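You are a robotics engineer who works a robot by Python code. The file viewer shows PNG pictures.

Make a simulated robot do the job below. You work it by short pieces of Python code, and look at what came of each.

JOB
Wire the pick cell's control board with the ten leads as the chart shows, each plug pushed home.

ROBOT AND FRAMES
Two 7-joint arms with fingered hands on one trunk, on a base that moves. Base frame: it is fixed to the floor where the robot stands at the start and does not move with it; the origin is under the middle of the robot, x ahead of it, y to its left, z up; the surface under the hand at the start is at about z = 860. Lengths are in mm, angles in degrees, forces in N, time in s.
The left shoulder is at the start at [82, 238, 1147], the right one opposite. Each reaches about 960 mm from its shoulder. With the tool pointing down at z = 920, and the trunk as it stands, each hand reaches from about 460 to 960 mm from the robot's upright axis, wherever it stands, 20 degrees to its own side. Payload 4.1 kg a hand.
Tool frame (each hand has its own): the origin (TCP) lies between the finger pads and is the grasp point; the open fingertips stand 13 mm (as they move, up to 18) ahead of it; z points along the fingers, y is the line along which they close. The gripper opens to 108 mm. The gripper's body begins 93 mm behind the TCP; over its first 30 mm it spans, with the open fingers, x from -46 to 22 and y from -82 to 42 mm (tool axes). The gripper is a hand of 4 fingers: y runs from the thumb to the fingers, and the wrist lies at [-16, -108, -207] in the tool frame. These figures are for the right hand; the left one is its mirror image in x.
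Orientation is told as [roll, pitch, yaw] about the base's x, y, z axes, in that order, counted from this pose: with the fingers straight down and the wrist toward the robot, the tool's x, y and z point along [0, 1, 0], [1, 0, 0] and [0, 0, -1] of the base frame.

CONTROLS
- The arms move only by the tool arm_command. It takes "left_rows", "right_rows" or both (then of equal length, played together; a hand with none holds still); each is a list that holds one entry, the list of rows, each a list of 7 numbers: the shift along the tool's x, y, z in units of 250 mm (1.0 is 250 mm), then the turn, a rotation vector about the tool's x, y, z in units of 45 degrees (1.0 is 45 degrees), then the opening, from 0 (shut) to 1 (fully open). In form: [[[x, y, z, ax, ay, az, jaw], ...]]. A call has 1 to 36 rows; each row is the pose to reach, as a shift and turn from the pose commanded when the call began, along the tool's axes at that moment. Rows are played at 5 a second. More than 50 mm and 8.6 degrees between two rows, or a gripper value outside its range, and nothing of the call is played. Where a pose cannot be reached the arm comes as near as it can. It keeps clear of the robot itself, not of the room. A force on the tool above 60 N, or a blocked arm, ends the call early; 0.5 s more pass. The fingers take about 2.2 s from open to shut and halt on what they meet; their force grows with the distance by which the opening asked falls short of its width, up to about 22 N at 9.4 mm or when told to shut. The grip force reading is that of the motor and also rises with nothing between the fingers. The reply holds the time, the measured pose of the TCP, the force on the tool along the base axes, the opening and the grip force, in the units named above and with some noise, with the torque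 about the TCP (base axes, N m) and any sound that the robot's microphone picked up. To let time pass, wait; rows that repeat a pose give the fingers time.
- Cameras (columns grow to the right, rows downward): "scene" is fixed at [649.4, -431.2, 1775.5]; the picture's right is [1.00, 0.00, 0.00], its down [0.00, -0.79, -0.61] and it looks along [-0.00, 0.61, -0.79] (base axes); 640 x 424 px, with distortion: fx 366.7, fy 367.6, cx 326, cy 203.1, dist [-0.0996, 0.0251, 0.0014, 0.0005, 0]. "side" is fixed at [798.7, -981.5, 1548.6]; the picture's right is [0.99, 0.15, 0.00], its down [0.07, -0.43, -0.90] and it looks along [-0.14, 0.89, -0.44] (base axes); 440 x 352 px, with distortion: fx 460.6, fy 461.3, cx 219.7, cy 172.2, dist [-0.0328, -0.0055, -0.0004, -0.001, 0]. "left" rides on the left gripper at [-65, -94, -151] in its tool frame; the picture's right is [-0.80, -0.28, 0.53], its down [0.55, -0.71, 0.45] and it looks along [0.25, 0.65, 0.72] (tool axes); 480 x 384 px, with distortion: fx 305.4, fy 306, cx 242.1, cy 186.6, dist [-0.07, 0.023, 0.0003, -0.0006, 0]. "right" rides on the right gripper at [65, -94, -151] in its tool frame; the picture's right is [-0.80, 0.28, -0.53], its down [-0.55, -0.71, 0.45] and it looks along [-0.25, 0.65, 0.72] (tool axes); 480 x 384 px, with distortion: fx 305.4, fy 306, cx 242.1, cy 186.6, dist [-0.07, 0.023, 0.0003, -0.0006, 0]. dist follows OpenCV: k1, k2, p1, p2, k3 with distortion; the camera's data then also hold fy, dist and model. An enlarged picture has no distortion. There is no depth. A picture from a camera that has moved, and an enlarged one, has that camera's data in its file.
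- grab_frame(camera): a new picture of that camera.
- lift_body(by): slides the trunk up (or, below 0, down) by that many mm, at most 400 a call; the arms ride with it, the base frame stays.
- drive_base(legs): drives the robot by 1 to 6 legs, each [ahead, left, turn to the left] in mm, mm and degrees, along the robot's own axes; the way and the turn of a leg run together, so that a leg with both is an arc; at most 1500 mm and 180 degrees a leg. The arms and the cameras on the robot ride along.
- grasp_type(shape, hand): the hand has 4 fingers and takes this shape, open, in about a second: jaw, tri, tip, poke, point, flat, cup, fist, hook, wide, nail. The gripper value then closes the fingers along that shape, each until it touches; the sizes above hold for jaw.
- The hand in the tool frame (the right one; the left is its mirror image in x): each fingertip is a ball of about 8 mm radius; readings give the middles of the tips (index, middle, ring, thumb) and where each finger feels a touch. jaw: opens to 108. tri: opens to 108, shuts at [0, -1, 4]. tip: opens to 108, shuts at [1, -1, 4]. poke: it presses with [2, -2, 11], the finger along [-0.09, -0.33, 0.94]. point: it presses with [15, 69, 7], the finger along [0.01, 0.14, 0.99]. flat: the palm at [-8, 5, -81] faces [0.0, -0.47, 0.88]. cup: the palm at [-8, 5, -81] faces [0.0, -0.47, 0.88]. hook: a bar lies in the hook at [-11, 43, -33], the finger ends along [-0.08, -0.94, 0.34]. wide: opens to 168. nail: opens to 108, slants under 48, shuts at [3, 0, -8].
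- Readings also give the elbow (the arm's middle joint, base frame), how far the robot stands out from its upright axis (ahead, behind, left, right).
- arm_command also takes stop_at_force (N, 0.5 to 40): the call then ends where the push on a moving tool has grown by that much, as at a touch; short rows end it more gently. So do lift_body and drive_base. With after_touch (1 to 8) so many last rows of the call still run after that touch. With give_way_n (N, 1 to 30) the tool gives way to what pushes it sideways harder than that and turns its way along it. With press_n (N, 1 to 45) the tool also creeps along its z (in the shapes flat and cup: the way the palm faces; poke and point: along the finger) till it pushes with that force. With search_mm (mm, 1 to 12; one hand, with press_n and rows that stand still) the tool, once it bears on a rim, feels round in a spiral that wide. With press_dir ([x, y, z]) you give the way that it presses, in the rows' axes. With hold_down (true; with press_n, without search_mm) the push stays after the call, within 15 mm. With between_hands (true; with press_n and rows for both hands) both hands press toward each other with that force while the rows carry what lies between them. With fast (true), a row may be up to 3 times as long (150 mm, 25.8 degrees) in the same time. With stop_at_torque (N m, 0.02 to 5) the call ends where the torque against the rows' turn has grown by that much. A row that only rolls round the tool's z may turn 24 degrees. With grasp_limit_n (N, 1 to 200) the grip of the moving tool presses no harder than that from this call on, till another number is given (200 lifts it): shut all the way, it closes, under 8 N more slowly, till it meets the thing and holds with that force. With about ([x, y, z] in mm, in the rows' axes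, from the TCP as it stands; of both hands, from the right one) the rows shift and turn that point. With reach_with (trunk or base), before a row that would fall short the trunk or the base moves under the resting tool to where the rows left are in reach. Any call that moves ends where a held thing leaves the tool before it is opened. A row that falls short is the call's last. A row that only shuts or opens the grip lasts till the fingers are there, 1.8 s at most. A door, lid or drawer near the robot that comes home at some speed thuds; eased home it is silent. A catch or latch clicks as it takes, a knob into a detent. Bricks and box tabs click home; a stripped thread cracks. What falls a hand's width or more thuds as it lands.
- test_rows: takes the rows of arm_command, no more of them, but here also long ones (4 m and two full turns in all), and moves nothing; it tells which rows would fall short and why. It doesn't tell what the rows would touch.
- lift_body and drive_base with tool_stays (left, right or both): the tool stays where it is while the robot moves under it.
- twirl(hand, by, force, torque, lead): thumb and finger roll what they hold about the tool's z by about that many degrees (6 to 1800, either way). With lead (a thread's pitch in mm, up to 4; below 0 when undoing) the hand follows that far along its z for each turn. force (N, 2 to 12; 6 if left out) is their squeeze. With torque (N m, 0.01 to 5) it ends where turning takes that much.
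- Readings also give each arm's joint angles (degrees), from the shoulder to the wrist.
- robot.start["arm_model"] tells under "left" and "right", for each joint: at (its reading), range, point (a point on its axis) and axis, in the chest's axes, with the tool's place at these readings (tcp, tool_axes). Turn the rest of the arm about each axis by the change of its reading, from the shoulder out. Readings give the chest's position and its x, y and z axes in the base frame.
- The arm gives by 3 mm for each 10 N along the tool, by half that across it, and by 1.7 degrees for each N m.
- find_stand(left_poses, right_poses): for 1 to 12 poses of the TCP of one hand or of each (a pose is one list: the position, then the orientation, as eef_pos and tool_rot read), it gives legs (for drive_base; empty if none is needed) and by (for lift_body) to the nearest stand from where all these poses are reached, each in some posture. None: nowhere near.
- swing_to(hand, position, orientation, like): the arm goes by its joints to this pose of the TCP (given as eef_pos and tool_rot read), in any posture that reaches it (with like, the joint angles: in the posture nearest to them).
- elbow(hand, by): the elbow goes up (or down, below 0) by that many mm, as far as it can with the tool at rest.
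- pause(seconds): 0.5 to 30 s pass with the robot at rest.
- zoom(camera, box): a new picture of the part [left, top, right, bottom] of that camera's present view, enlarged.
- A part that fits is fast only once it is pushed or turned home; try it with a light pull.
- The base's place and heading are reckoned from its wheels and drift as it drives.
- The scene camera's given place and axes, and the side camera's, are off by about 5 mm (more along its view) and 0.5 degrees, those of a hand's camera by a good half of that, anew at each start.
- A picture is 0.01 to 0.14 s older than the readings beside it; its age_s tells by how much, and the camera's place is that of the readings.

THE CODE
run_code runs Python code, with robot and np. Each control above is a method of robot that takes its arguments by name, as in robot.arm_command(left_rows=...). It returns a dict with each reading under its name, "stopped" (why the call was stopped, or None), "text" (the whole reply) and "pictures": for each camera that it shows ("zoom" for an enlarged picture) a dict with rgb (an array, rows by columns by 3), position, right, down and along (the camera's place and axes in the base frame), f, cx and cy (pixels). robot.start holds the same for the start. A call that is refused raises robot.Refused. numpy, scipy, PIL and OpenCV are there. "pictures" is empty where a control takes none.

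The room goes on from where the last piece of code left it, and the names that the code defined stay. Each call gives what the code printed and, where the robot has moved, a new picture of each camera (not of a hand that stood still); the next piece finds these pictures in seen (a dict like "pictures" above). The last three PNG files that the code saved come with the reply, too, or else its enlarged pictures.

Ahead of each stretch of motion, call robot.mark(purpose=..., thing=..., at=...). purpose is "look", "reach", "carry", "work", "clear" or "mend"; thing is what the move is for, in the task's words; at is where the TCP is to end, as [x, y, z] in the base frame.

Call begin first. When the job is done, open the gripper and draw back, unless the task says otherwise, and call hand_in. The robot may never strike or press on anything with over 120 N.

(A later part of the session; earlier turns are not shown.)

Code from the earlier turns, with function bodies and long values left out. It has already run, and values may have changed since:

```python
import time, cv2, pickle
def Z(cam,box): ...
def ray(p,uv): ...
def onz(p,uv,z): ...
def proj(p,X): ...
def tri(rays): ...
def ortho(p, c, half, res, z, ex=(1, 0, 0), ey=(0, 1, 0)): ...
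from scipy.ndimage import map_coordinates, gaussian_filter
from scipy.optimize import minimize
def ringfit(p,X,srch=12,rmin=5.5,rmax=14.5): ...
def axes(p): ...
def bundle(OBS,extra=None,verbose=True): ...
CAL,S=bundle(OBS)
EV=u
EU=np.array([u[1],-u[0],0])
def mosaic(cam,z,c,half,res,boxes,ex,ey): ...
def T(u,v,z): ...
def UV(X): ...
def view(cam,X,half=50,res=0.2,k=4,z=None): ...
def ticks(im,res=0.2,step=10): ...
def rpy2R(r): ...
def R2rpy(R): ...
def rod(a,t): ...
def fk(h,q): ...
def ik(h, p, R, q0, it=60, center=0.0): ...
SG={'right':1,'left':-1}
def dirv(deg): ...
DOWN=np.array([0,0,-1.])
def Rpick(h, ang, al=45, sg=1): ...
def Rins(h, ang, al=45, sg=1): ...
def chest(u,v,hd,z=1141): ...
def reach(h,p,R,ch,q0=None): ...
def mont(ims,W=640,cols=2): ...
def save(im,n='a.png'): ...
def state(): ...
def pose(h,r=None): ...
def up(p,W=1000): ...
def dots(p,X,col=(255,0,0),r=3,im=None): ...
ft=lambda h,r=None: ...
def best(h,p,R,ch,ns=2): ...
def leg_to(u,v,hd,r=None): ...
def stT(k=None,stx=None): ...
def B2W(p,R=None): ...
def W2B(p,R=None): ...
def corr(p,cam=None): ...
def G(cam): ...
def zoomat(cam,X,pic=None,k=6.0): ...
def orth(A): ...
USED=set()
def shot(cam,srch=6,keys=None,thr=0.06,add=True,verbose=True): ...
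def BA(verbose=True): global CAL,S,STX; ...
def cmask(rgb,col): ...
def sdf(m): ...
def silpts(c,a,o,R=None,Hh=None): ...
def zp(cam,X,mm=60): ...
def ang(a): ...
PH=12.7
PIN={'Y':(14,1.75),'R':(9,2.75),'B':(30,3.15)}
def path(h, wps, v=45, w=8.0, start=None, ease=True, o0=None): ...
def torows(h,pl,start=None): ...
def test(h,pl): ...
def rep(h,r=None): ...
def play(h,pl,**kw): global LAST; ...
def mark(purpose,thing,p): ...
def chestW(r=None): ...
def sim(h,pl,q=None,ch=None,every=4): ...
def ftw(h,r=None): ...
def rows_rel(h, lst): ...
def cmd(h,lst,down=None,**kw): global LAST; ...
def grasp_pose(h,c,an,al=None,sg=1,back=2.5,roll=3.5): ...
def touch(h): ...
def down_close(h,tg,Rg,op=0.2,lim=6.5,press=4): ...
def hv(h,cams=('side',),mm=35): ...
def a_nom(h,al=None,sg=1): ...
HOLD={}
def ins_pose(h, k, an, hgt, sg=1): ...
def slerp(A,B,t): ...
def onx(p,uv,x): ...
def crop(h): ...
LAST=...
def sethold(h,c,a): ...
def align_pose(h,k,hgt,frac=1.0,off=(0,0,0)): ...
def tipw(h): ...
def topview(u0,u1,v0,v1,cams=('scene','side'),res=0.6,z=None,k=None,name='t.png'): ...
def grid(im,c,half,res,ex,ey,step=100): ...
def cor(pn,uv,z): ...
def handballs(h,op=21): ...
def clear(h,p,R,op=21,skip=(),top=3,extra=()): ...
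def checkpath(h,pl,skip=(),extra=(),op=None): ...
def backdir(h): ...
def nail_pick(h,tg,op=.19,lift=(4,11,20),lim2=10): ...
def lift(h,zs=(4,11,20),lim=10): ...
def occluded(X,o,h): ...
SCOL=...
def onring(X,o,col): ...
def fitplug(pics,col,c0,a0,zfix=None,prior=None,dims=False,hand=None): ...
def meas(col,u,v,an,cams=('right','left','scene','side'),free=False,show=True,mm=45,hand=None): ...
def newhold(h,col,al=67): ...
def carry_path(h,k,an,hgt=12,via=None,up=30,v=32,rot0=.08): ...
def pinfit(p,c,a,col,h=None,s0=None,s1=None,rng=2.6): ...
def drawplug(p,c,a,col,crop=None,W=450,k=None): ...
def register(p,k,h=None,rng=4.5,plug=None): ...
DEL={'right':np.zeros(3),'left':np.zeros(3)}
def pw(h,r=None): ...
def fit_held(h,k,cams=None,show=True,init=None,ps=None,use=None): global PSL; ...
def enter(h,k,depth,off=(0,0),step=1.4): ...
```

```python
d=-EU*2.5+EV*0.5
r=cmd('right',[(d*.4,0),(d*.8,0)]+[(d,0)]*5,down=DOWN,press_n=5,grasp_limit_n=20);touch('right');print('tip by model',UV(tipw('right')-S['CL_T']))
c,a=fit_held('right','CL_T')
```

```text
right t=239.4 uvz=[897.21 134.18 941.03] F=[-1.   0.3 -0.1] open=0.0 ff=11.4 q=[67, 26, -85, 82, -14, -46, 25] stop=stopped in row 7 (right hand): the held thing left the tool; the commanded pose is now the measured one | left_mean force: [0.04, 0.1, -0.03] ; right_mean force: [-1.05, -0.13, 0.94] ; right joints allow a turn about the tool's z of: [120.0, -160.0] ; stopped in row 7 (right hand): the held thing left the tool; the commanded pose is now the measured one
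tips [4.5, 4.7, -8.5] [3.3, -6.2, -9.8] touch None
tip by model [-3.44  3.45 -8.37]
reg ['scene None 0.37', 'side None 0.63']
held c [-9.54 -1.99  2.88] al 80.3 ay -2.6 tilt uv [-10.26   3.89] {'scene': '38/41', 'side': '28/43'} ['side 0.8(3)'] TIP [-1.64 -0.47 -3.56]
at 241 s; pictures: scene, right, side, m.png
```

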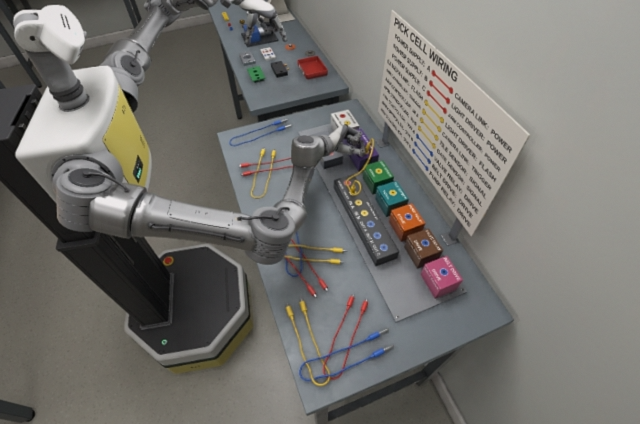

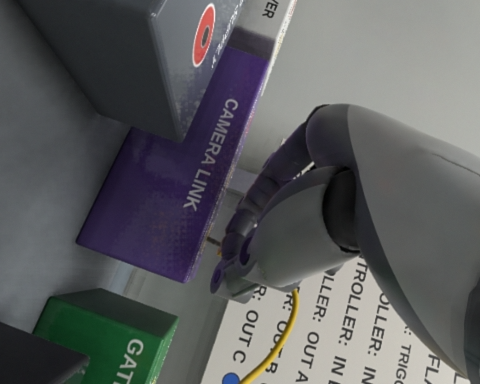

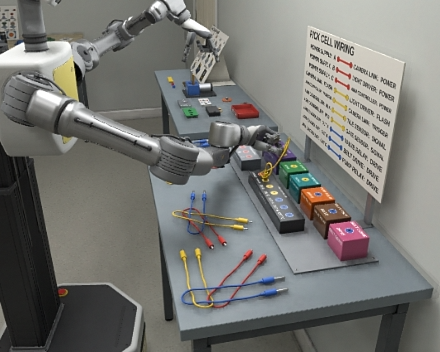

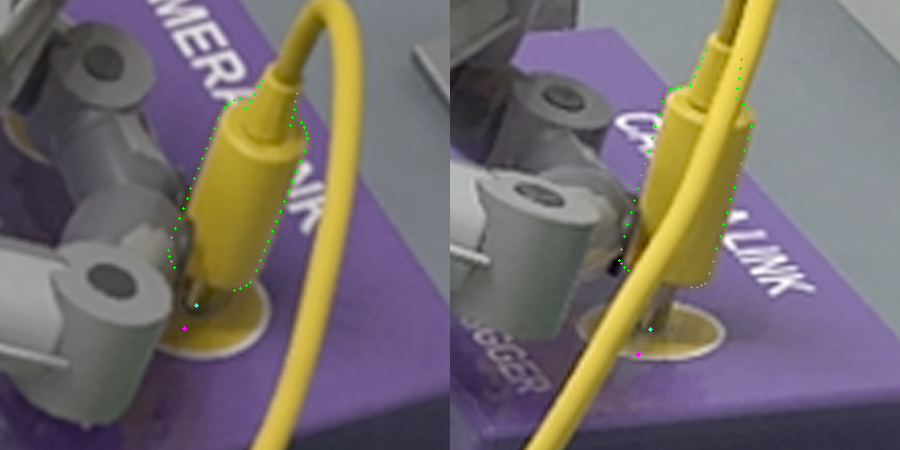

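```python
PN={'right':np.array([2.0,-1.0,-5.0]),'left':np.array([-2.0,-1.0,-5.0])}
def to_neck(h,c,a,first=True,up=21.5):
    if first: r=cmd(h,[((0,0,0),0.17)],grasp_limit_n=8)
    p0,Rs=pw(h);tgt=c-a*up-Rs@PN[h];e=tgt-p0
    r=cmd(h,[(e*[.15,.15,.35],.17),(e*[.6,.6,.75],.17),(e,.17),(e,.17)]);e=tgt-pw(h)[0];print('neck err',UV(e));return e
mark('work','push yellow plug home in CAMERA LINK: TRIGGER',pw('right')[0]+[0,0,15])
e=to_neck('right',c,a)
ps=[zp(cm,S['CL_T']+[0,0,28],35) for cm in('right','scene','side')]
save(mont([drawplug(p,c,a,'Y',36,k='CL_T') for p in ps],450,3),'m.png')
```

```text
right t=242.7 uvz=[897.45 133.98 940.93] F=[-0.1  0.3 -0.5] open=17.6 ff=0.2 q=[67, 26, -85, 82, -14, -46, 25] stop=None | left_mean force: [0.07, -0.06, -0.07] ; right_mean force: [-0.23, -0.15, 0.27] ; right joints allow a turn about the tool's z of: [120.0, -160.0]
right t=243.9 uvz=[911.16 126.19 969.13] F=[ 0.8 -0.2 -0.9] open=17.6 ff=0.1 q=[70, 27, -84, 83, -10, -45, 23] stop=None | right joints allow a turn about the tool's z of: [130.0, -160.0]
neck err [-0.21  0.64  0.97]
at 246 s; pictures: scene, right, side, m.png
```

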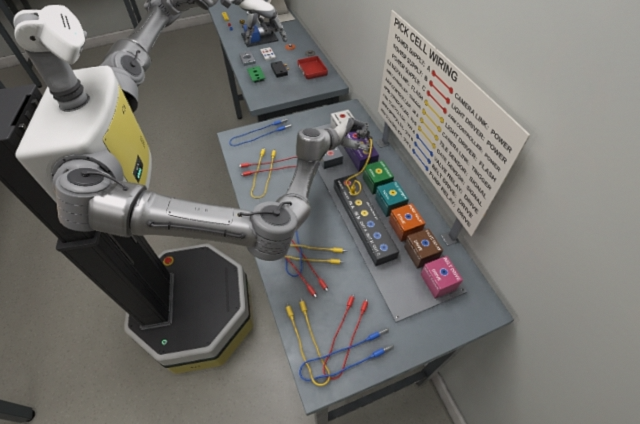

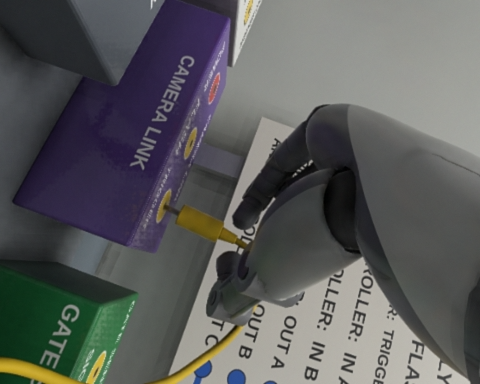

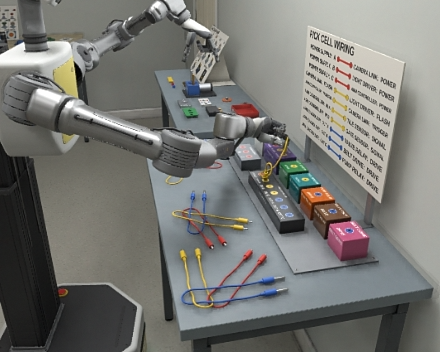

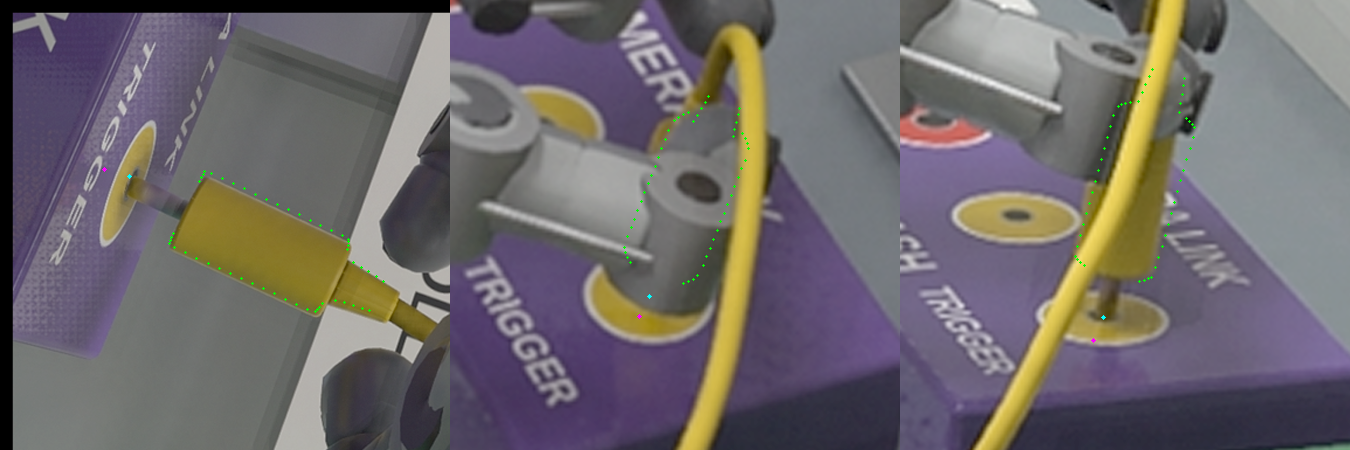

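```python
def fit_standing(h,k,c,a,ps=None,show=True):
    col=SCOL[k];L=PIN[col][0]
    if ps is None: ps=[p for p in (zp(cm,S[k]+[0,0,14+(c[2]-S[k][2])*.4],38+(8 if col=='B' else 0)) for cm in (h,'scene','side')) if p is not None]
    qs=[]
    for p in ps:
        if p['cam']==h:
            q,d,f=register(p,k,None)
            if d is not None: DEL[h]=d
            else: q=dict(p);q['position']=p['position']+DEL[h]
            print('reg',None if d is None else UV(d),'%.2f'%f)
        else: q=p
        qs.append(q)
    def prior(c,a):
        X=c+a*((S[k][2]-c[2])/a[2]);return (X-S[k])[:2]*1.5
    c,a,q,_=fitplug(qs,col,c,a,prior=prior,hand=h)
    p0,Rs=pw(h);print('standing: gap %.1f'%(c[2]-PH*abs(a[2])-S[k][2]),'tilt',np.degrees(UV(a)[:2]),q,'neck in tool',Rs.T@(c-a*21.5-p0))
    if show: save(mont([drawplug(p,c,a,col,36+(8 if col=='B' else 0),k=k) for p in qs],450,len(qs)),'m.png')
    return c,a
c,a=fit_standing('right','CL_T',c-EU*1.5,a+EU*.08,ps)
p0,Rs=pw('right');e=c-a*21-Rs@PN['right']-p0;print(UV(e))
r=cmd('right',[(e,.17),(e,.17)]);r=cmd('right',[((0,0,0),0.0)],grasp_limit_n=8);touch('right')
```

```text
reg [-0.22  1.   -0.37] 0.14
standing: gap 10.6 tilt [-3.22  5.06] ['51/51', '2/6', '19/25'] neck in tool [ 3.6  -2.95 -9.19]
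[-4.91  0.14 -0.58]
right t=248.5 uvz=[905.96 126.72 970.13] F=[ 0.7  0.3 -0.2] open=17.6 ff=0.1 q=[69, 27, -84, 84, -11, -46, 23] stop=None | right joints allow a turn about the tool's z of: [130.0, -170.0]
right t=250.1 uvz=[905.94 126.94 970.43] F=[0.1 0.2 1.3] open=0.0 ff=8.0 q=[69, 27, -84, 84, -11, -46, 23] stop=None | left_mean force: [-0.11, 0.22, 0.1] ; right_mean force: [-0.24, 0.11, 0.31] ; right_touch: [[3.5, 3.0, -5.3], -, -, [1.7, -3.0, -6.2]] ; right joints allow a turn about the tool's z of: [130.0, -170.0]
tips [2.5, 7.9, -7.2] [1.9, -7.8, -9.8] touch [[3.5, 3.0, -5.3], None, None, [1.7, -3.0, -6.2]]
at 250 s; pictures: scene, right, side, m.png
```

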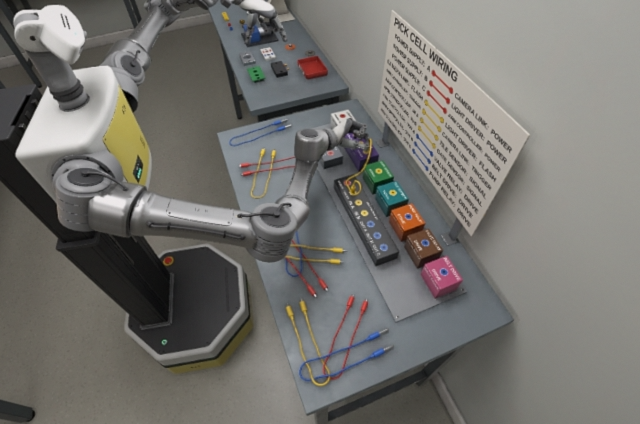

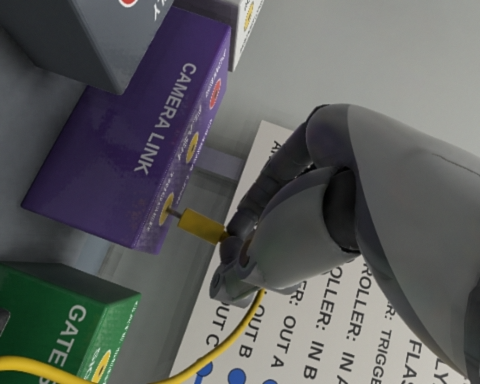

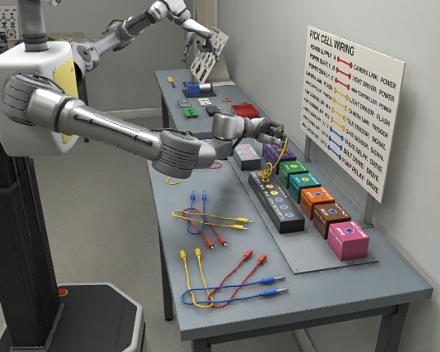

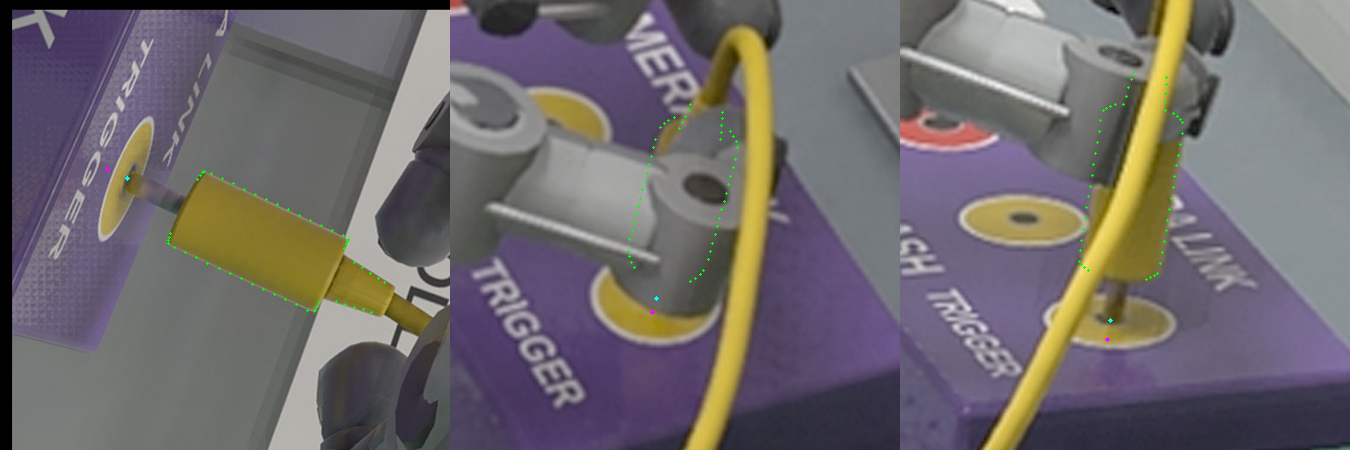

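```python
def push_home(h,k,n=12,f=18):
    p0,Rs=pw(h);e=S[k]-(p0+Rs@PN[h]);print('neck off',UV(e));e[2]=0
    if np.linalg.norm(e)>1.5: r=cmd(h,[(e*.6,0.0),(e,0.0)]);e=np.zeros(3)
    r=cmd(h,[(e,0.0)]*n,down=DOWN,press_n=f,grasp_limit_n=200);touch(h)
    p0,Rs=pw(h);print('pinch over socket',UV(p0+Rs@PN[h]-S[k]))
    ps=[p for p in (zp(cm,S[k]+[0,0,18],33) for cm in(h,'side')) if p is not None]
    save(mont([(255*(p['rgb']/255.)**.75).astype(np.uint8) for p in ps],480,2),'m.png');return r
r=push_home('right','CL_T')
```

```text
neck off [ -1.97   3.63 -44.07]
right t=253.1 uvz=[903.65 130.73 972.33] F=[-0.4  0.1  1.9] open=0.0 ff=4.6 q=[69, 27, -84, 84, -10, -46, 23] stop=None | right_touch: [[3.8, 2.9, -4.2], -, -, [1.5, -2.5, -4.3]] ; right joints allow a turn about the tool's z of: [130.0, -170.0]
right t=255.8 uvz=[903.33 131.28 962.13] F=[-0.5  0.2 17.6] open=0.0 ff=5.1 q=[68, 26, -84, 82, -12, -45, 24] stop=None | left_mean force: [-0.04, -0.05, 0.0] ; right_mean force: [-0.86, 0.29, 12.9] ; right_touch: [[7.4, 3.6, 0.4], -, -, [6.4, -3.8, 0.5]] ; right joints allow a turn about the tool's z of: [120.0, -160.0]
tips [3.1, 6.7, -6.3] [2.1, -8.2, -8.0] touch [[7.4, 3.6, 0.4], None, None, [6.4, -3.8, 0.5]]
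pinch over socket [-0.63  0.7  35.73]
at 257 s; pictures: scene, right, side, m.png
```

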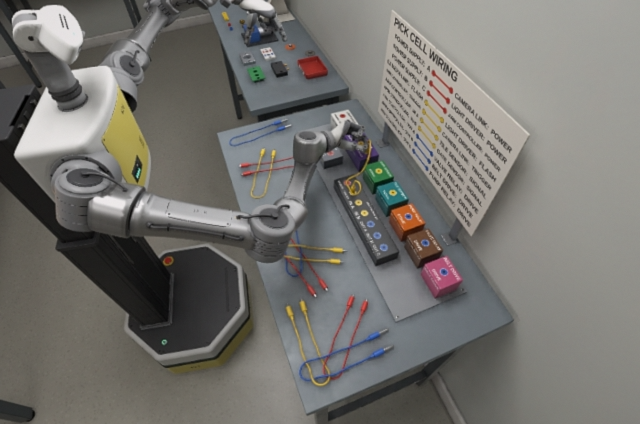

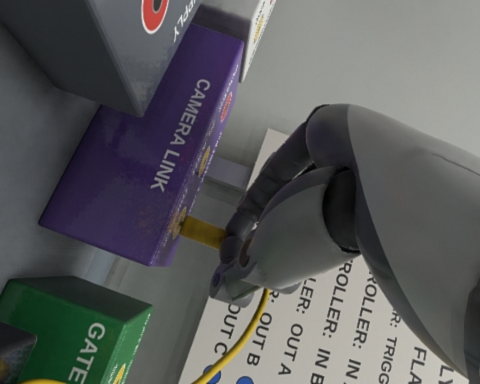

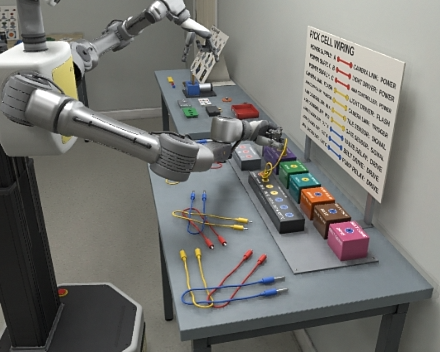

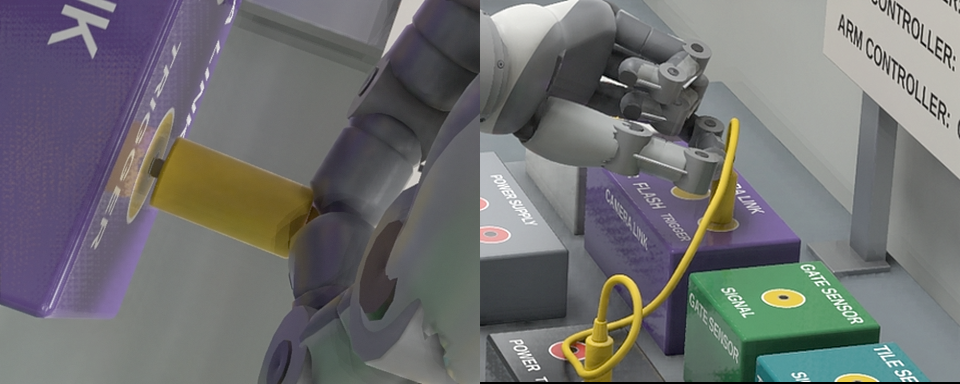

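```python
r=push_home('right','CL_T',n=8,f=26)
```

```text
neck off [  0.63  -0.7  -35.73]
right t=260.8 uvz=[903.17 131.98 957.83] F=[-3.2 -0.5 26.9] open=0.0 ff=5.0 q=[67, 26, -84, 82, -13, -45, 24] stop=None | left_mean force: [0.0, 0.14, 0.0] ; right_mean force: [-2.14, 0.05, 23.8] ; right_touch: [[5.5, 4.2, 0.2], -, -, [5.5, -4.1, 0.1]] ; right joints allow a turn about the tool's z of: [120.0, -150.0] ; heard: snap
tips [2.8, 6.6, -7.1] [2.1, -8.2, -8.0] touch [[5.5, 4.2, 0.2], None, None, [5.5, -4.1, 0.1]]
pinch over socket [-0.79  1.4  31.41]
at 262 s; pictures: scene, side, m.png
```

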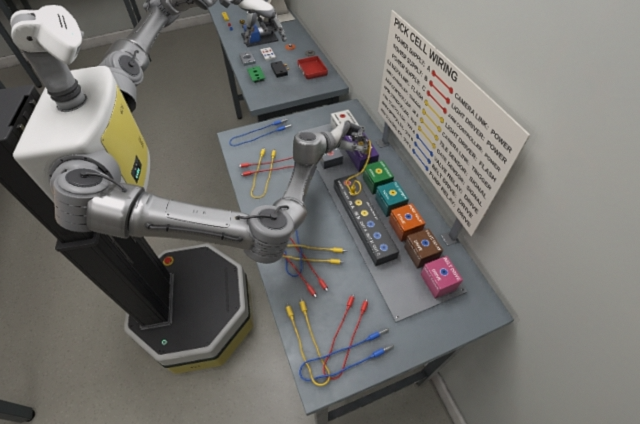

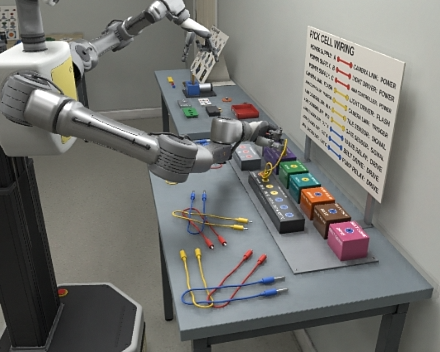

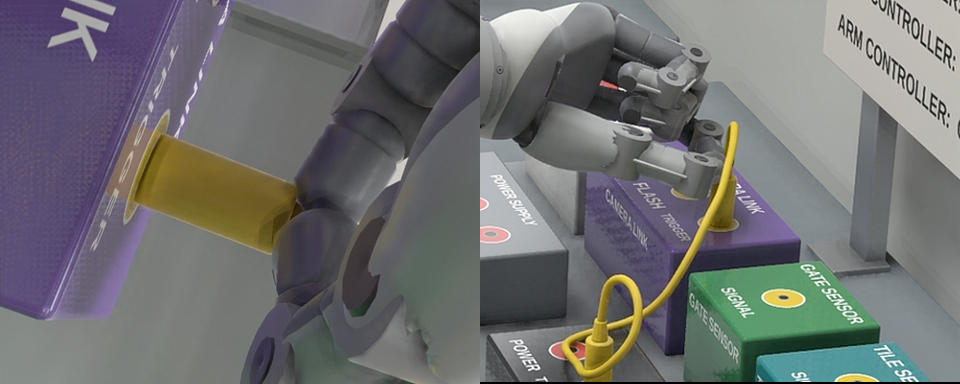

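```python
USED.add('CL_T')
cR,aR=meas('R',511,234,175,cams=('scene','side','left'))
def pregrasp(tg,Rg,an,dz=34): return tg+[0,0,dz]-dirv(an)*dz*0.75
def release(h,op=.19):
    mark('clear','seated plug',pw(h)[0]+backdir(h)*35)
    f=LAST[h+'_ft_force'][2];dz=max(3,f*0.4)
    r=cmd(h,[((0,0,dz*.6),0.0),((0,0,dz),op*.6),((0,0,dz),op)],grasp_limit_n=200);DEL[h]=np.zeros(3)
def go_path(h,pre,Rg,op=.19,hi=1010,back=45,via=None,v=38):
    p0,Rs=pw(h);w1=p0+backdir(h)*back+[0,0,22];mid=(w1+pre)/2 if via is None else T(via[0],via[1],0);mid[2]=hi
    return path(h,[(w1,Rs,op),(mid,slerp(Rs,Rg,.55),op),(pre+[0,0,28]+(mid-pre)*[.1,.1,0],slerp(Rs,Rg,.97),op),(pre,Rg,op)],v=v,w=8,o0=op)
AL=62
tg,Rg=grasp_pose('right',cR,aR,roll=1.0,back=4);pre=pregrasp(tg,Rg,aR)
pl=go_path('right',pre,Rg);checkpath('right',pl);sim('right',pl,every=5);
```

```text
plug [510.36 236.35 866.4 ] ang 175.5 az -0.00 {'scene': '49/52'}
rows 16 least room [((13.3, 'CL_Tn', 'th0'), 0), ((38.7, 'table', 'th1'), 15), ((46.0, 'CL_Tn', 'th0'), 1)] | every row is in reach
0 [ 67  25 -83  84 -12 -48  22] err 0 mg 48 elbow [ 492. -168. 1086.] wrist [ 670.  116. 1049.]
5 [ 77  33 -77 111  37 -59  11] err 0 mg 33 elbow [ 502. -198. 1168.] wrist [ 624.  121. 1183.]
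10 [ 79  35 -70 113  85 -59   3] err 0 mg 31 elbow [ 503. -203. 1193.] wrist [ 641.  112. 1204.]
15 [ 66  28 -69 107 103 -61  -5] err 0 mg 37 elbow [ 488. -187. 1094.] wrist [ 641.  121. 1074.]
at 266 s; pictures: scene, side, m.png
```

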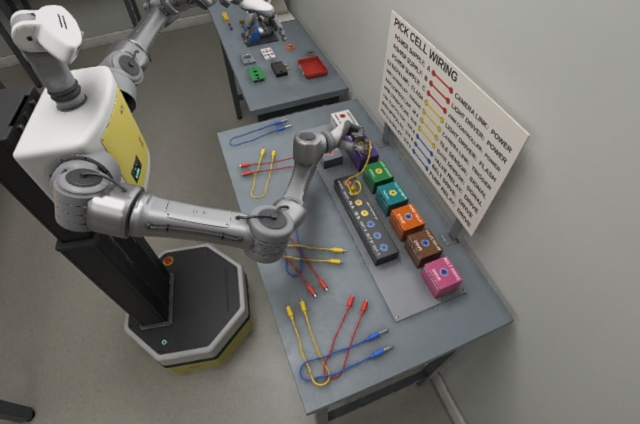

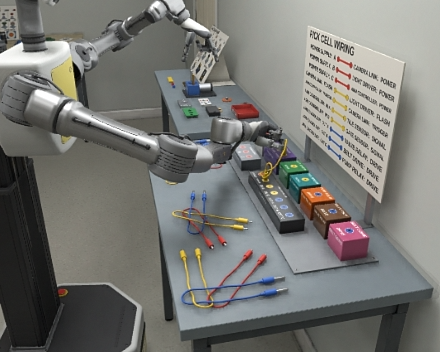

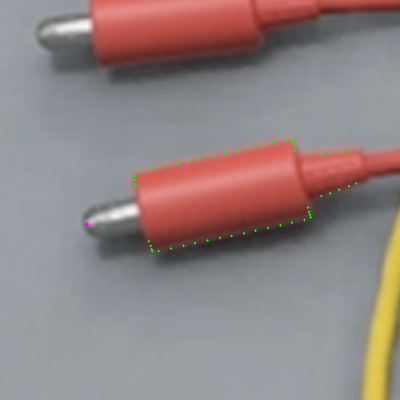

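```python
release('right')
mark('reach','red lead, first plug',pre)
r=play('right',go_path('right',pre,Rg))
cR,aR=meas('R',510,236,175,cams=('right','scene'),hand='right')
topview(720,960,-100,250,cams=('scene','side'),z=908,res=0.55)
```

```text
right t=267.7 uvz=[904.88 130.03 957.03] F=[-0.2 -0.3  0.4] open=22.3 ff=0.1 q=[68, 26, -84, 83, -12, -45, 23] stop=None | right joints allow a turn about the tool's z of: [120.0, -160.0]
right t=271.5 uvz=[536.15 235.83 898.  ] F=[ 0.2  0.9 -0.6] open=21.4 ff=0.2 q=[70, 30, -74, 109, 104, -55, -4] stop=None | right joints allow a turn about the tool's z of: [200.0, -160.0]
plug [510.75 236.1  866.41] ang 174.9 az -0.00 {'right': '43/44', 'scene': '44/52'}
at 275 s; pictures: scene, right, side, m.png, t.png
```

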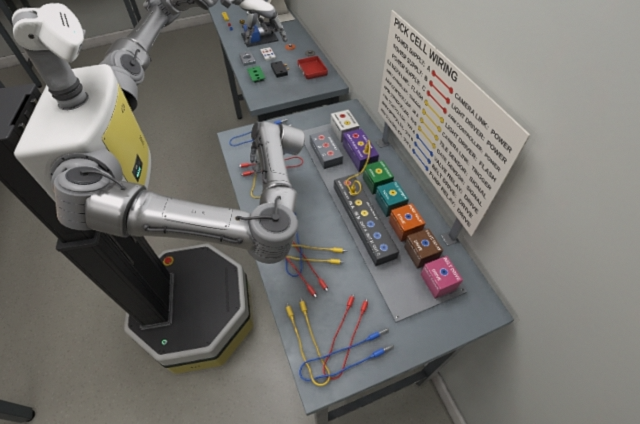

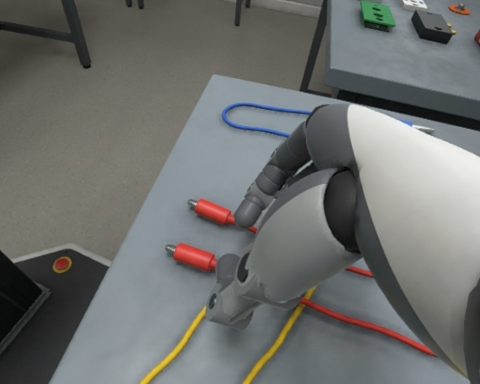

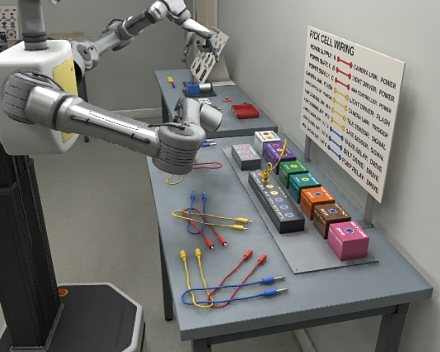

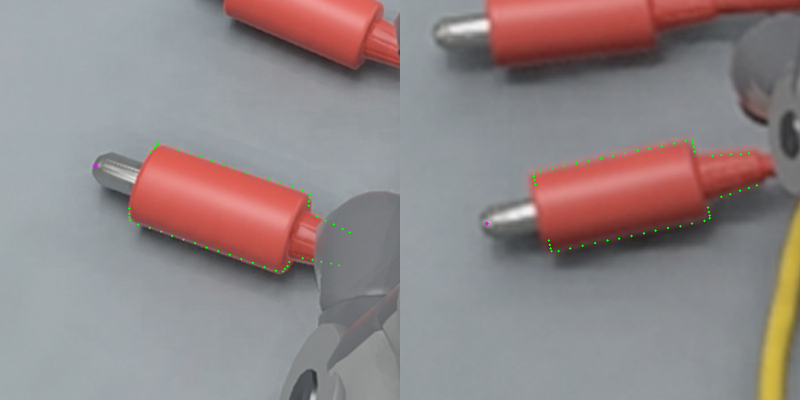

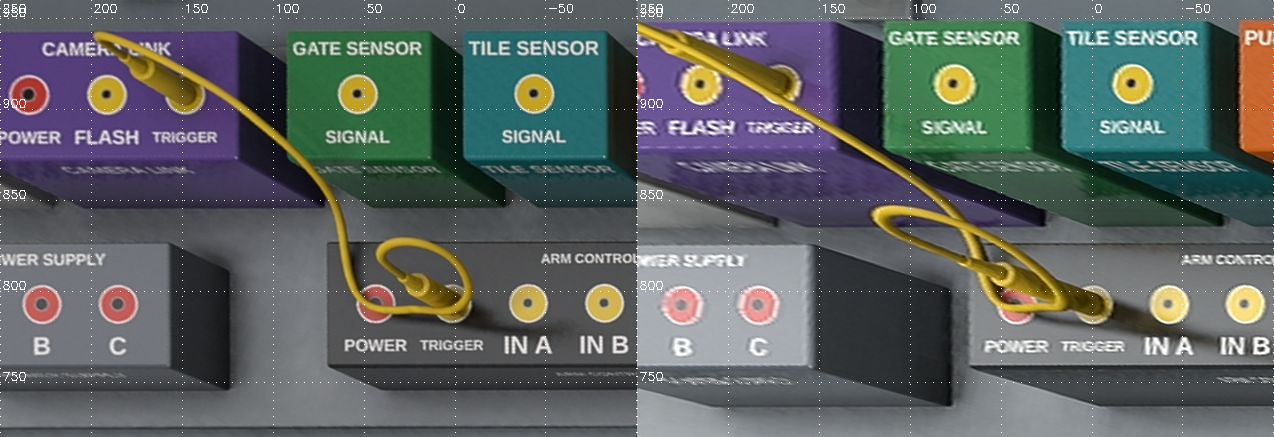

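```python
def nail_pick(h,tg,op=.19):
    e=tg-pw(h)[0];dz=e[2]+3
    r=cmd(h,[(e*[.4,.4,0]+[0,0,dz*.25],op),(e*[.85,.85,0]+[0,0,dz*.55],op),(e*[1,1,0]+[0,0,dz*.8],op),(e*[1,1,0]+[0,0,dz],op)]);e=tg-pw(h)[0];print('err',UV(e))
    f=0.5 if np.hypot(e[0],e[1])>1.5 else 0
    r=cmd(h,[((e[0]*f,e[1]*f,e[2]*.5),op)]+[((e[0]*f,e[1]*f,e[2]*.8),op)]*3,down=DOWN,press_n=3);touch(h);e=tg-pw(h)[0];print('err',UV(e))
    t=r.get(h+'_touch') or []
    if e[2]<-1.8 or any(x is not None and (abs(x[1])>25 or x[2]<-9) for x in t): print('NOT DOWN');return False
    return close_on(h)
def close_on(h):
    r=cmd(h,[((0,0,0),0.0)],down=DOWN,press_n=3,grasp_limit_n=5);touch(h)
    t=r.get(h+'_touch')
    if not t or t[0] is None or t[3] is None or r[h+'_opening']<4: print('NO GRIP');return False
    return True
def carry_path(h,k,an,hgt=10,via=None,up=30,v=32,rot0=.08):
    ph,Ri=ins_pose(h,k,an,hgt);p0,Rs=pw(h)
    mid=p0+(ph-p0)*0.5 if via is None else T(via[0],via[1],0);mid[2]=ph[2]+up
    first=p0+[0,0,45]+(mid-p0)*[.15,.15,0]
    pl=path(h,[(first,slerp(Rs,Ri,rot0)),(mid,slerp(Rs,Ri,.55)),(ph+[0,0,14]+(mid-ph)*[.1,.1,0],slerp(Rs,Ri,.96)),(ph,Ri)],v=v,w=7.5,start=(p0+[0,0,11],Rs),o0=0)
    return [(p0+[0,0,4],Rs,0.),(p0+[0,0,11],Rs,0.)]+pl,ph
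def carry(h,k,an,what,lim=10,**kw):
    newhold(h,SCOL[k],69);pl,ph=carry_path(h,k,an,**kw);checkpath(h,pl[3:],op=11)
    mark('carry',what,ph);r=play(h,pl,grasp_limit_n=lim);touch(h)
    if r.get(h+'_touch'): return fit_held(h,k)
    return None,None
tg,Rg=grasp_pose('right',cR,aR,roll=1.0,back=4);tg=tg-Rg[:,1]*2.5
mark('reach','red lead, first plug',tg)
if nail_pick('right',tg):
    c,a=carry('right','PS_B',-20,'red lead to POWER SUPPLY: B')
```

```text
right t=276.3 uvz=[513.67 232.65 863.7 ] F=[0.6 1.1 0.3] open=21.4 ff=0.1 q=[68, 31, -77, 112, 101, -52, -3] stop=None | right joints allow a turn about the tool's z of: [200.0, -170.0]
err [-1.34  1.   -0.61]
right t=277.4 uvz=[513.93 234.15 862.9 ] F=[ 0.1 -0.6  1.8] open=21.4 ff=0.1 q=[68, 30, -78, 112, 100, -52, -3] stop=None | left_mean force: [0.06, -0.12, 0.2] ; right_mean force: [-0.17, -0.05, 0.68] ; right_touch: [[-2.6, 13.7, 0.7], -, -, -] ; right joints allow a turn about the tool's z of: [200.0, -170.0]
tips [1.5, 17.7, -8.2] [-0.5, -19.5, -9.4] touch [[-2.6, 13.7, 0.7], None, None, None]
err [-1.6  -0.51  0.19]
right t=278.9 uvz=[513.26 233.24 859.6 ] F=[-0.1  0.8  1.6] open=10.6 ff=3.0 q=[67, 30, -78, 112, 100, -52, -3] stop=None | right_touch: [[1.3, 6.8, -5.7], -, -, [0.3, -5.9, -7.0]] ; right joints allow a turn about the tool's z of: [200.0, -170.0]
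tips [2.4, 11.3, -8.2] [1.2, -13.1, -9.1] touch [[1.3, 6.8, -5.7], None, None, [0.3, -5.9, -7.0]]
rows 14 least room [((27.0, 'PS', 'th0'), 13), ((34.5, 'PS', 'th0'), 12), ((44.1, 'PS', 'th0'), 11)] | every row is in reach
right t=283.1 uvz=[796.4  230.88 940.  ] F=[-0.6 -0.1 -0.7] open=7.4 ff=4.5 q=[67, 21, -91, 96, -18, -60, 28] stop=None | right_touch: [[2.7, 5.6, -6.8], -, -, [1.4, -6.0, -7.3]] ; right joints allow a turn about the tool's z of: [110.0, -130.0]
tips [3.7, 12.6, -7.9] [1.8, -12.2, -8.9] touch [[2.7, 5.6, -6.8], None, None, [1.4, -6.0, -7.3]]
reg ['right None 0.59', 'scene [-1.3  0.5 -0. ] 0.12', 'side [-0.2  0.  -0.1] 0.25']
held c [ 4.66 -1.91 -3.46] al 61.1 ay -1.7 tilt uv [ 8.36 -0.1 ] {'right': '26/30', 'scene': '6/26', 'side': '19/31'} ['right -0.5(9)', 'side 1.1(20)'] TIP [0.98 2.13 9.05]
at 285 s; pictures: scene, right, side, m.png
```

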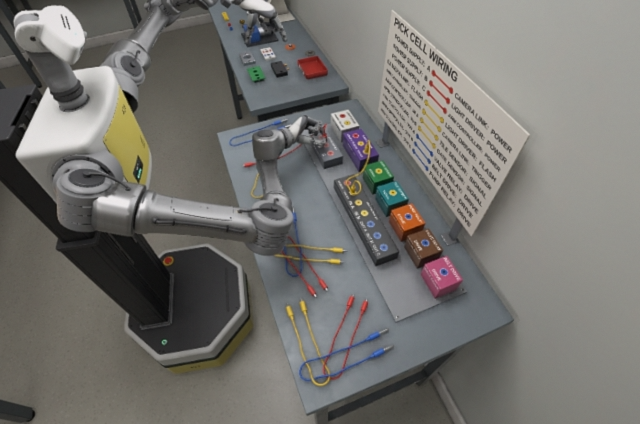

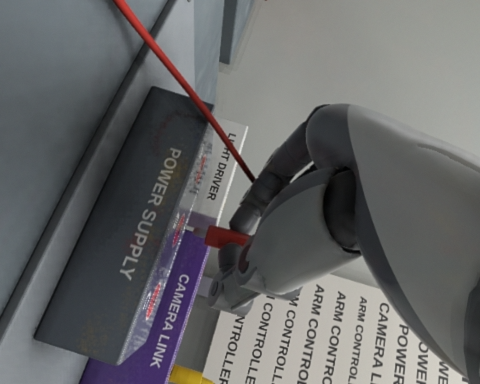

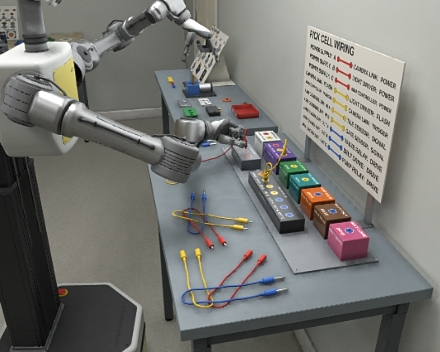

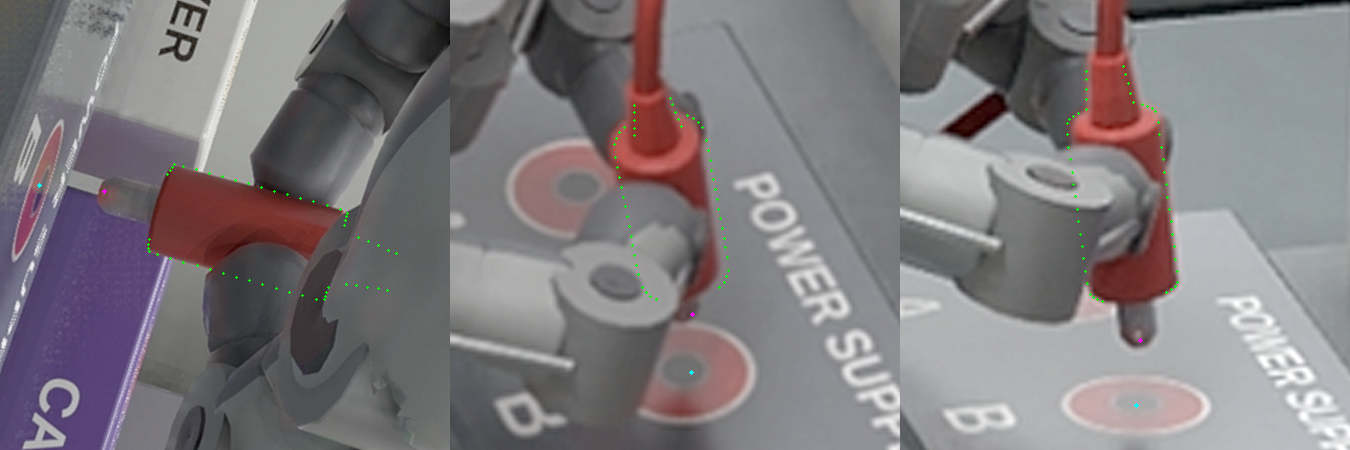

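```python
PIN['R']=(10,2.75)
def register(p,k,h=None,rng=4.0,thr=0.85):
    X0=S[k];w=X0-p['position'];w/=np.linalg.norm(w);e1=np.cross(w,[0,0,1.]);e1/=np.linalg.norm(e1);e2=np.cross(e1,w)
    if w[2]>-0.05: return p,None,9
    f=p['rgb'].astype(float)+8;R_,G_,B_=f[...,0],f[...,1],f[...,2];col=SCOL[k]
    ch={'R':(R_-np.maximum(G_,B_)),'Y':(np.minimum(R_,G_)-B_),'B':(B_-np.maximum(R_,G_))}[col]/f.max(2)
    im=gaussian_filter(np.dstack([ch*2.0,np.log(f.mean(2))*.6]),(.8,.8,0))
    rr=np.arange(4.5,13.6,.5);th=np.linspace(0,2*np.pi,48,endpoint=False)
    X=(X0+np.stack([np.outer(rr,np.cos(th)),np.outer(rr,np.sin(th)),np.zeros((len(rr),48))],-1)).reshape(-1,3)
    uv0=proj(p,X);J=np.array([proj(p,X0+e)-proj(p,X0) for e in(e1,e2)])
    def cost(d):
        uv=uv0+np.array(d)@J;s=np.stack([map_coordinates(im[...,i],[uv[:,1],uv[:,0]],order=1,mode='nearest') for i in range(2)],-1).reshape(len(rr),-1,2)
        s=s-s.mean(0,keepdims=True)*.8
        m=np.median(s,1,keepdims=True);e=((s-m)**2).mean((0,2));e=np.sort(e)[:int(len(e)*.8)].mean()
        return e/(((m-m.mean(0))**2).mean()+1e-6)
    st=max(.15,min(.7,1.5*abs(w[2])))
    b=min((cost((x,y)),x,y) for x in np.arange(-rng,rng+.01,.75) for y in np.arange(-rng,rng+.01,st))
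    o=minimize(cost,b[1:],method='Nelder-Mead',options={'xatol':.02,'fatol':1e-4,'initial_simplex':np.array(b[1:])+np.array([[0,0],[.4,0],[0,.2]])})
    if o.fun>thr: return p,None,o.fun
    d=-(o.x[0]*e1+o.x[1]*e2);q=dict(p);q['position']=p['position']+d
    return q,d,o.fun
def fit_held(h,k,cams=None,show=True,init=None,ps=None,use=None):
    global PSL
    Hd=HOLD[h];col=Hd['col'];L=PIN[col][0];p0,Rs=pw(h)
    c0,a0=init or (p0+Rs@Hd['c'],Rs@Hd['a'])
    if ps is None:
        ps=[p for p in (zp(cm,(c0+S[k])/2,38+(10 if col=='B' else 0)) for cm in (cams or (h,'scene','side'))) if p is not None]
        ps=[p for p in ps if cv2.getRectSubPix(cmask(p['rgb'],col).astype(np.float32),(91,91),tuple(map(float,proj(p,c0)))).mean()>0.02]
    PSL=ps;qs=[];msg=''
    for p in ps:
        q=p
        if p['cam']==h:
            q,d,f=register(p,k,None)
            if d is not None:
                if init is None: c0=c0+d-DEL[h]
                DEL[h]=d
            else: q=dict(p);q['position']=p['position']+DEL[h]
            msg='reg %s %.2f'%(None if d is None else np.round(UV(d),1),f)
        qs.append(q)
    p0,Rs=pw(h);pc=p0+Rs@np.array([1.0*SG[h],-.5,-4.0]);PF=[]
    fs=[q for q in qs if use is None or q['cam'] in use]
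    def prior(c,a):
        d=c-pc;return np.r_[(d-a*(d@a))*0.15,((d@a)-3)*0.05,np.degrees((Rs.T@a)[1]+.05)*0.08,[((c+a*s-X)@n)*4 for n,X,s in PF]]
    c,a,q,_=fitplug(fs,col,c0,a0,prior=prior,hand=h);info=[]
    for p in fs:
        f=pinfit(p,c,a,col,h)
        if f is not None:
            info.append('%s %.1f(%.0f)'%(p['cam'],f[1],f[3]))
            if f[3]>3.5: PF.append((f[0],c+a*f[2]+f[0]*f[1],f[2]))
    if PF: c,a,q,_=fitplug(fs,col,c,a,prior=prior,hand=h)
    at=Rs.T@a;print(msg,'held c',Rs.T@(c-p0),'al %.1f'%np.degrees(np.arctan2(abs(at[0]),at[2])),'ay %.1f'%np.degrees(np.arcsin(at[1])),'tilt uv',np.degrees(UV(a)[:2]),q,info,'TIP',UV(c+a*(PH+L)-S[k]))
    if show: save(mont([drawplug(p,c,a,col,k=k) for p in qs],450,len(qs)),'m.png')
    sethold(h,c,a);return c,a
c,a=fit_held('right','PS_B',ps=PSL,show=False)
def align(h,k,hgt=2.5,**kw):
    pa,Ra=align_pose(h,k,hgt,**kw);p0,Rs=pw(h)
    r=play(h,path(h,[(pa+[0,0,3.5],Ra),(pa,Ra)],v=5,w=3.5));touch(h);return fit_held(h,k)
c,a=align('right','PS_B')
```

```text
reg [-0.1  0.6 -0.1] 0.09 held c [ 4.51 -1.59 -2.94] al 61.6 ay -2.2 tilt uv [ 7.67 -0.33] ['26/30', '20/28', '24/32'] ['right -0.3(9)', 'side 0.9(22)'] TIP [1.34 2.76 7.86]
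right t=287.9 uvz=[798.96 226.8  933.56] F=[-0.6  0.7  0.5] open=7.9 ff=4.1 q=[69, 22, -89, 98, -7, -58, 26] stop=None | right_touch: [[2.0, 6.2, -6.9], -, -, [0.3, -5.1, -8.4]] ; right joints allow a turn about the tool's z of: [110.0, -130.0]
tips [3.7, 12.6, -7.9] [1.8, -12.2, -8.9] touch [[2.0, 6.2, -6.9], None, None, [0.3, -5.1, -8.4]]
reg [-0.3  0.4 -0.9] 0.04 held c [ 4.11 -0.03 -3.97] al 62.3 ay -2.8 tilt uv [-0.71 -0.26] ['28/30', '16/25', '20/32'] ['right -0.4(16)', 'side 0.8(63)'] TIP [-0.03 -0.39  2.1 ]
at 290 s; pictures: scene, right, side, m.png
```

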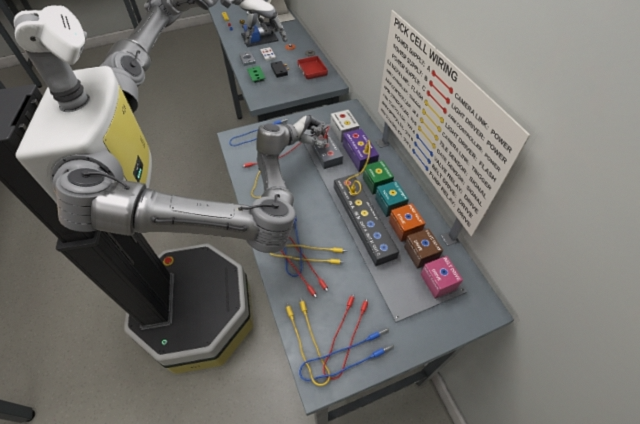

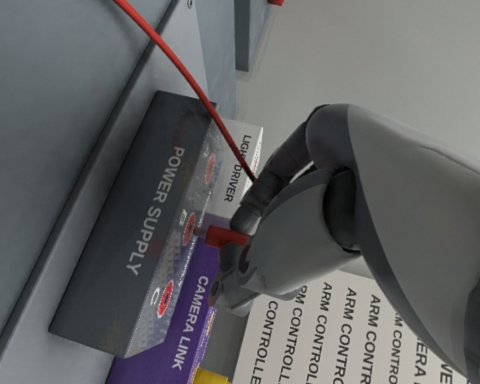

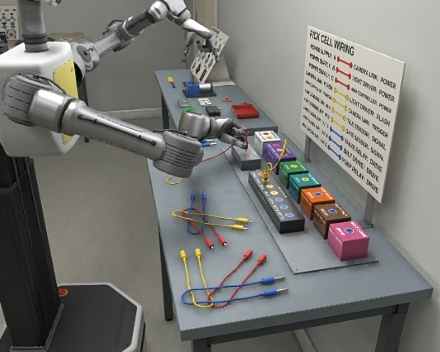

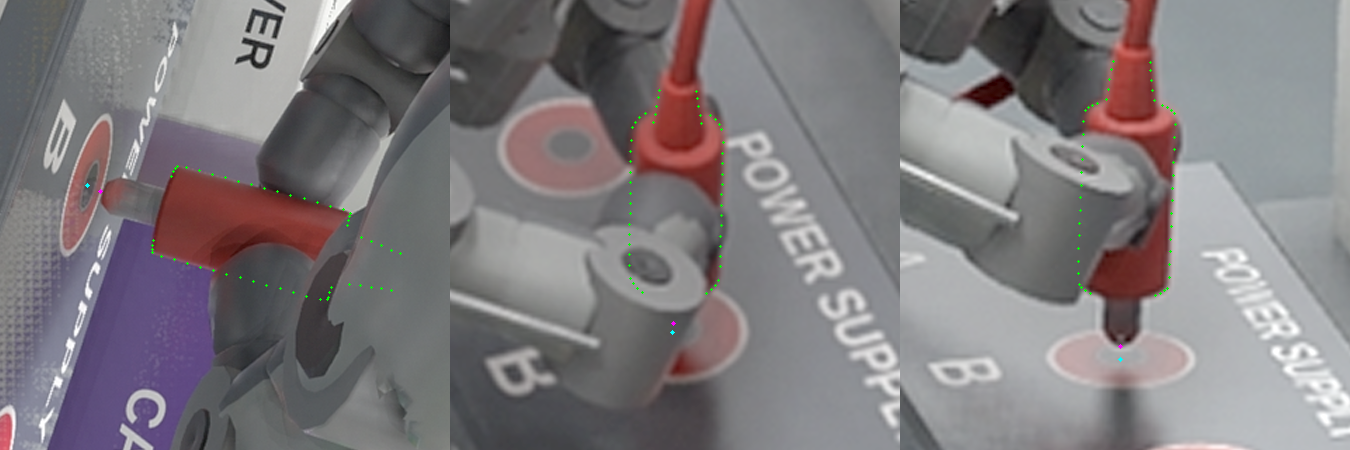

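```python
LAB={'PS_A':'POWER SUPPLY: A','PS_B':'POWER SUPPLY: B','PS_C':'POWER SUPPLY: C','LD_P':'LIGHT DRIVER: POWER','LD_F':'LIGHT DRIVER: FLASH','CL_P':'CAMERA LINK: POWER','CL_F':'CAMERA LINK: FLASH','CL_T':'CAMERA LINK: TRIGGER','GATE':'GATE SENSOR: SIGNAL','TILE':'TILE SENSOR: SIGNAL','PUMP':'PUMP RELAY: DRIVE','VALVE':'VALVE RELAY: DRIVE','BELT':'BELT DRIVE: DRIVE','AC_P':'ARM CONTROLLER: POWER','AC_T':'ARM CONTROLLER: TRIGGER','IN_A':'ARM CONTROLLER: IN A','IN_B':'ARM CONTROLLER: IN B','OUT_A':'ARM CONTROLLER: OUT A','OUT_B':'ARM CONTROLLER: OUT B','OUT_C':'ARM CONTROLLER: OUT C'}
def enter(h,k,depth,off=(0,0),step=1.4):
    e=S[k]-tipw(h)+T(off[0],off[1],0);dz=e[2]-depth;n=int(np.ceil(-dz/step))
    mark('work','plug into '+LAB[k],pw(h)[0]+[e[0],e[1],dz])
    r=cmd(h,[((e[0],e[1],dz*i/n),0.0) for i in range(1,n+1)]);touch(h);print('tip by model',UV(tipw(h)-S[k]))
    return fit_held(h,k)
c,a=enter('right','PS_B',7)
```

```text
right t=291.9 uvz=[800.01 227.88 926.56] F=[-0.7  0.5  5.3] open=7.5 ff=10.5 q=[69, 22, -90, 96, -8, -57, 27] stop=None | right_touch: [[2.5, 6.0, -6.9], -, -, [0.8, -6.4, -6.9]] ; right joints allow a turn about the tool's z of: [110.0, -130.0]
tips [2.8, 10.3, -7.7] [1.8, -12.2, -8.9] touch [[2.5, 6.0, -6.9], None, None, [0.8, -6.4, -6.9]]
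tip by model [ 1.18  0.9  -4.09]
reg [-0.2 -0.1 -1. ] 0.10 held c [ 3.83 -0.97 -5.6 ] al 61.4 ay -2.1 tilt uv [0.28 0.17] ['24/29', '16/26', '23/30'] ['right -0.2(17)', 'side 0.6(31)'] TIP [ 0.15  0.01 -3.2 ]
at 294 s; pictures: scene, right, side, m.png
```

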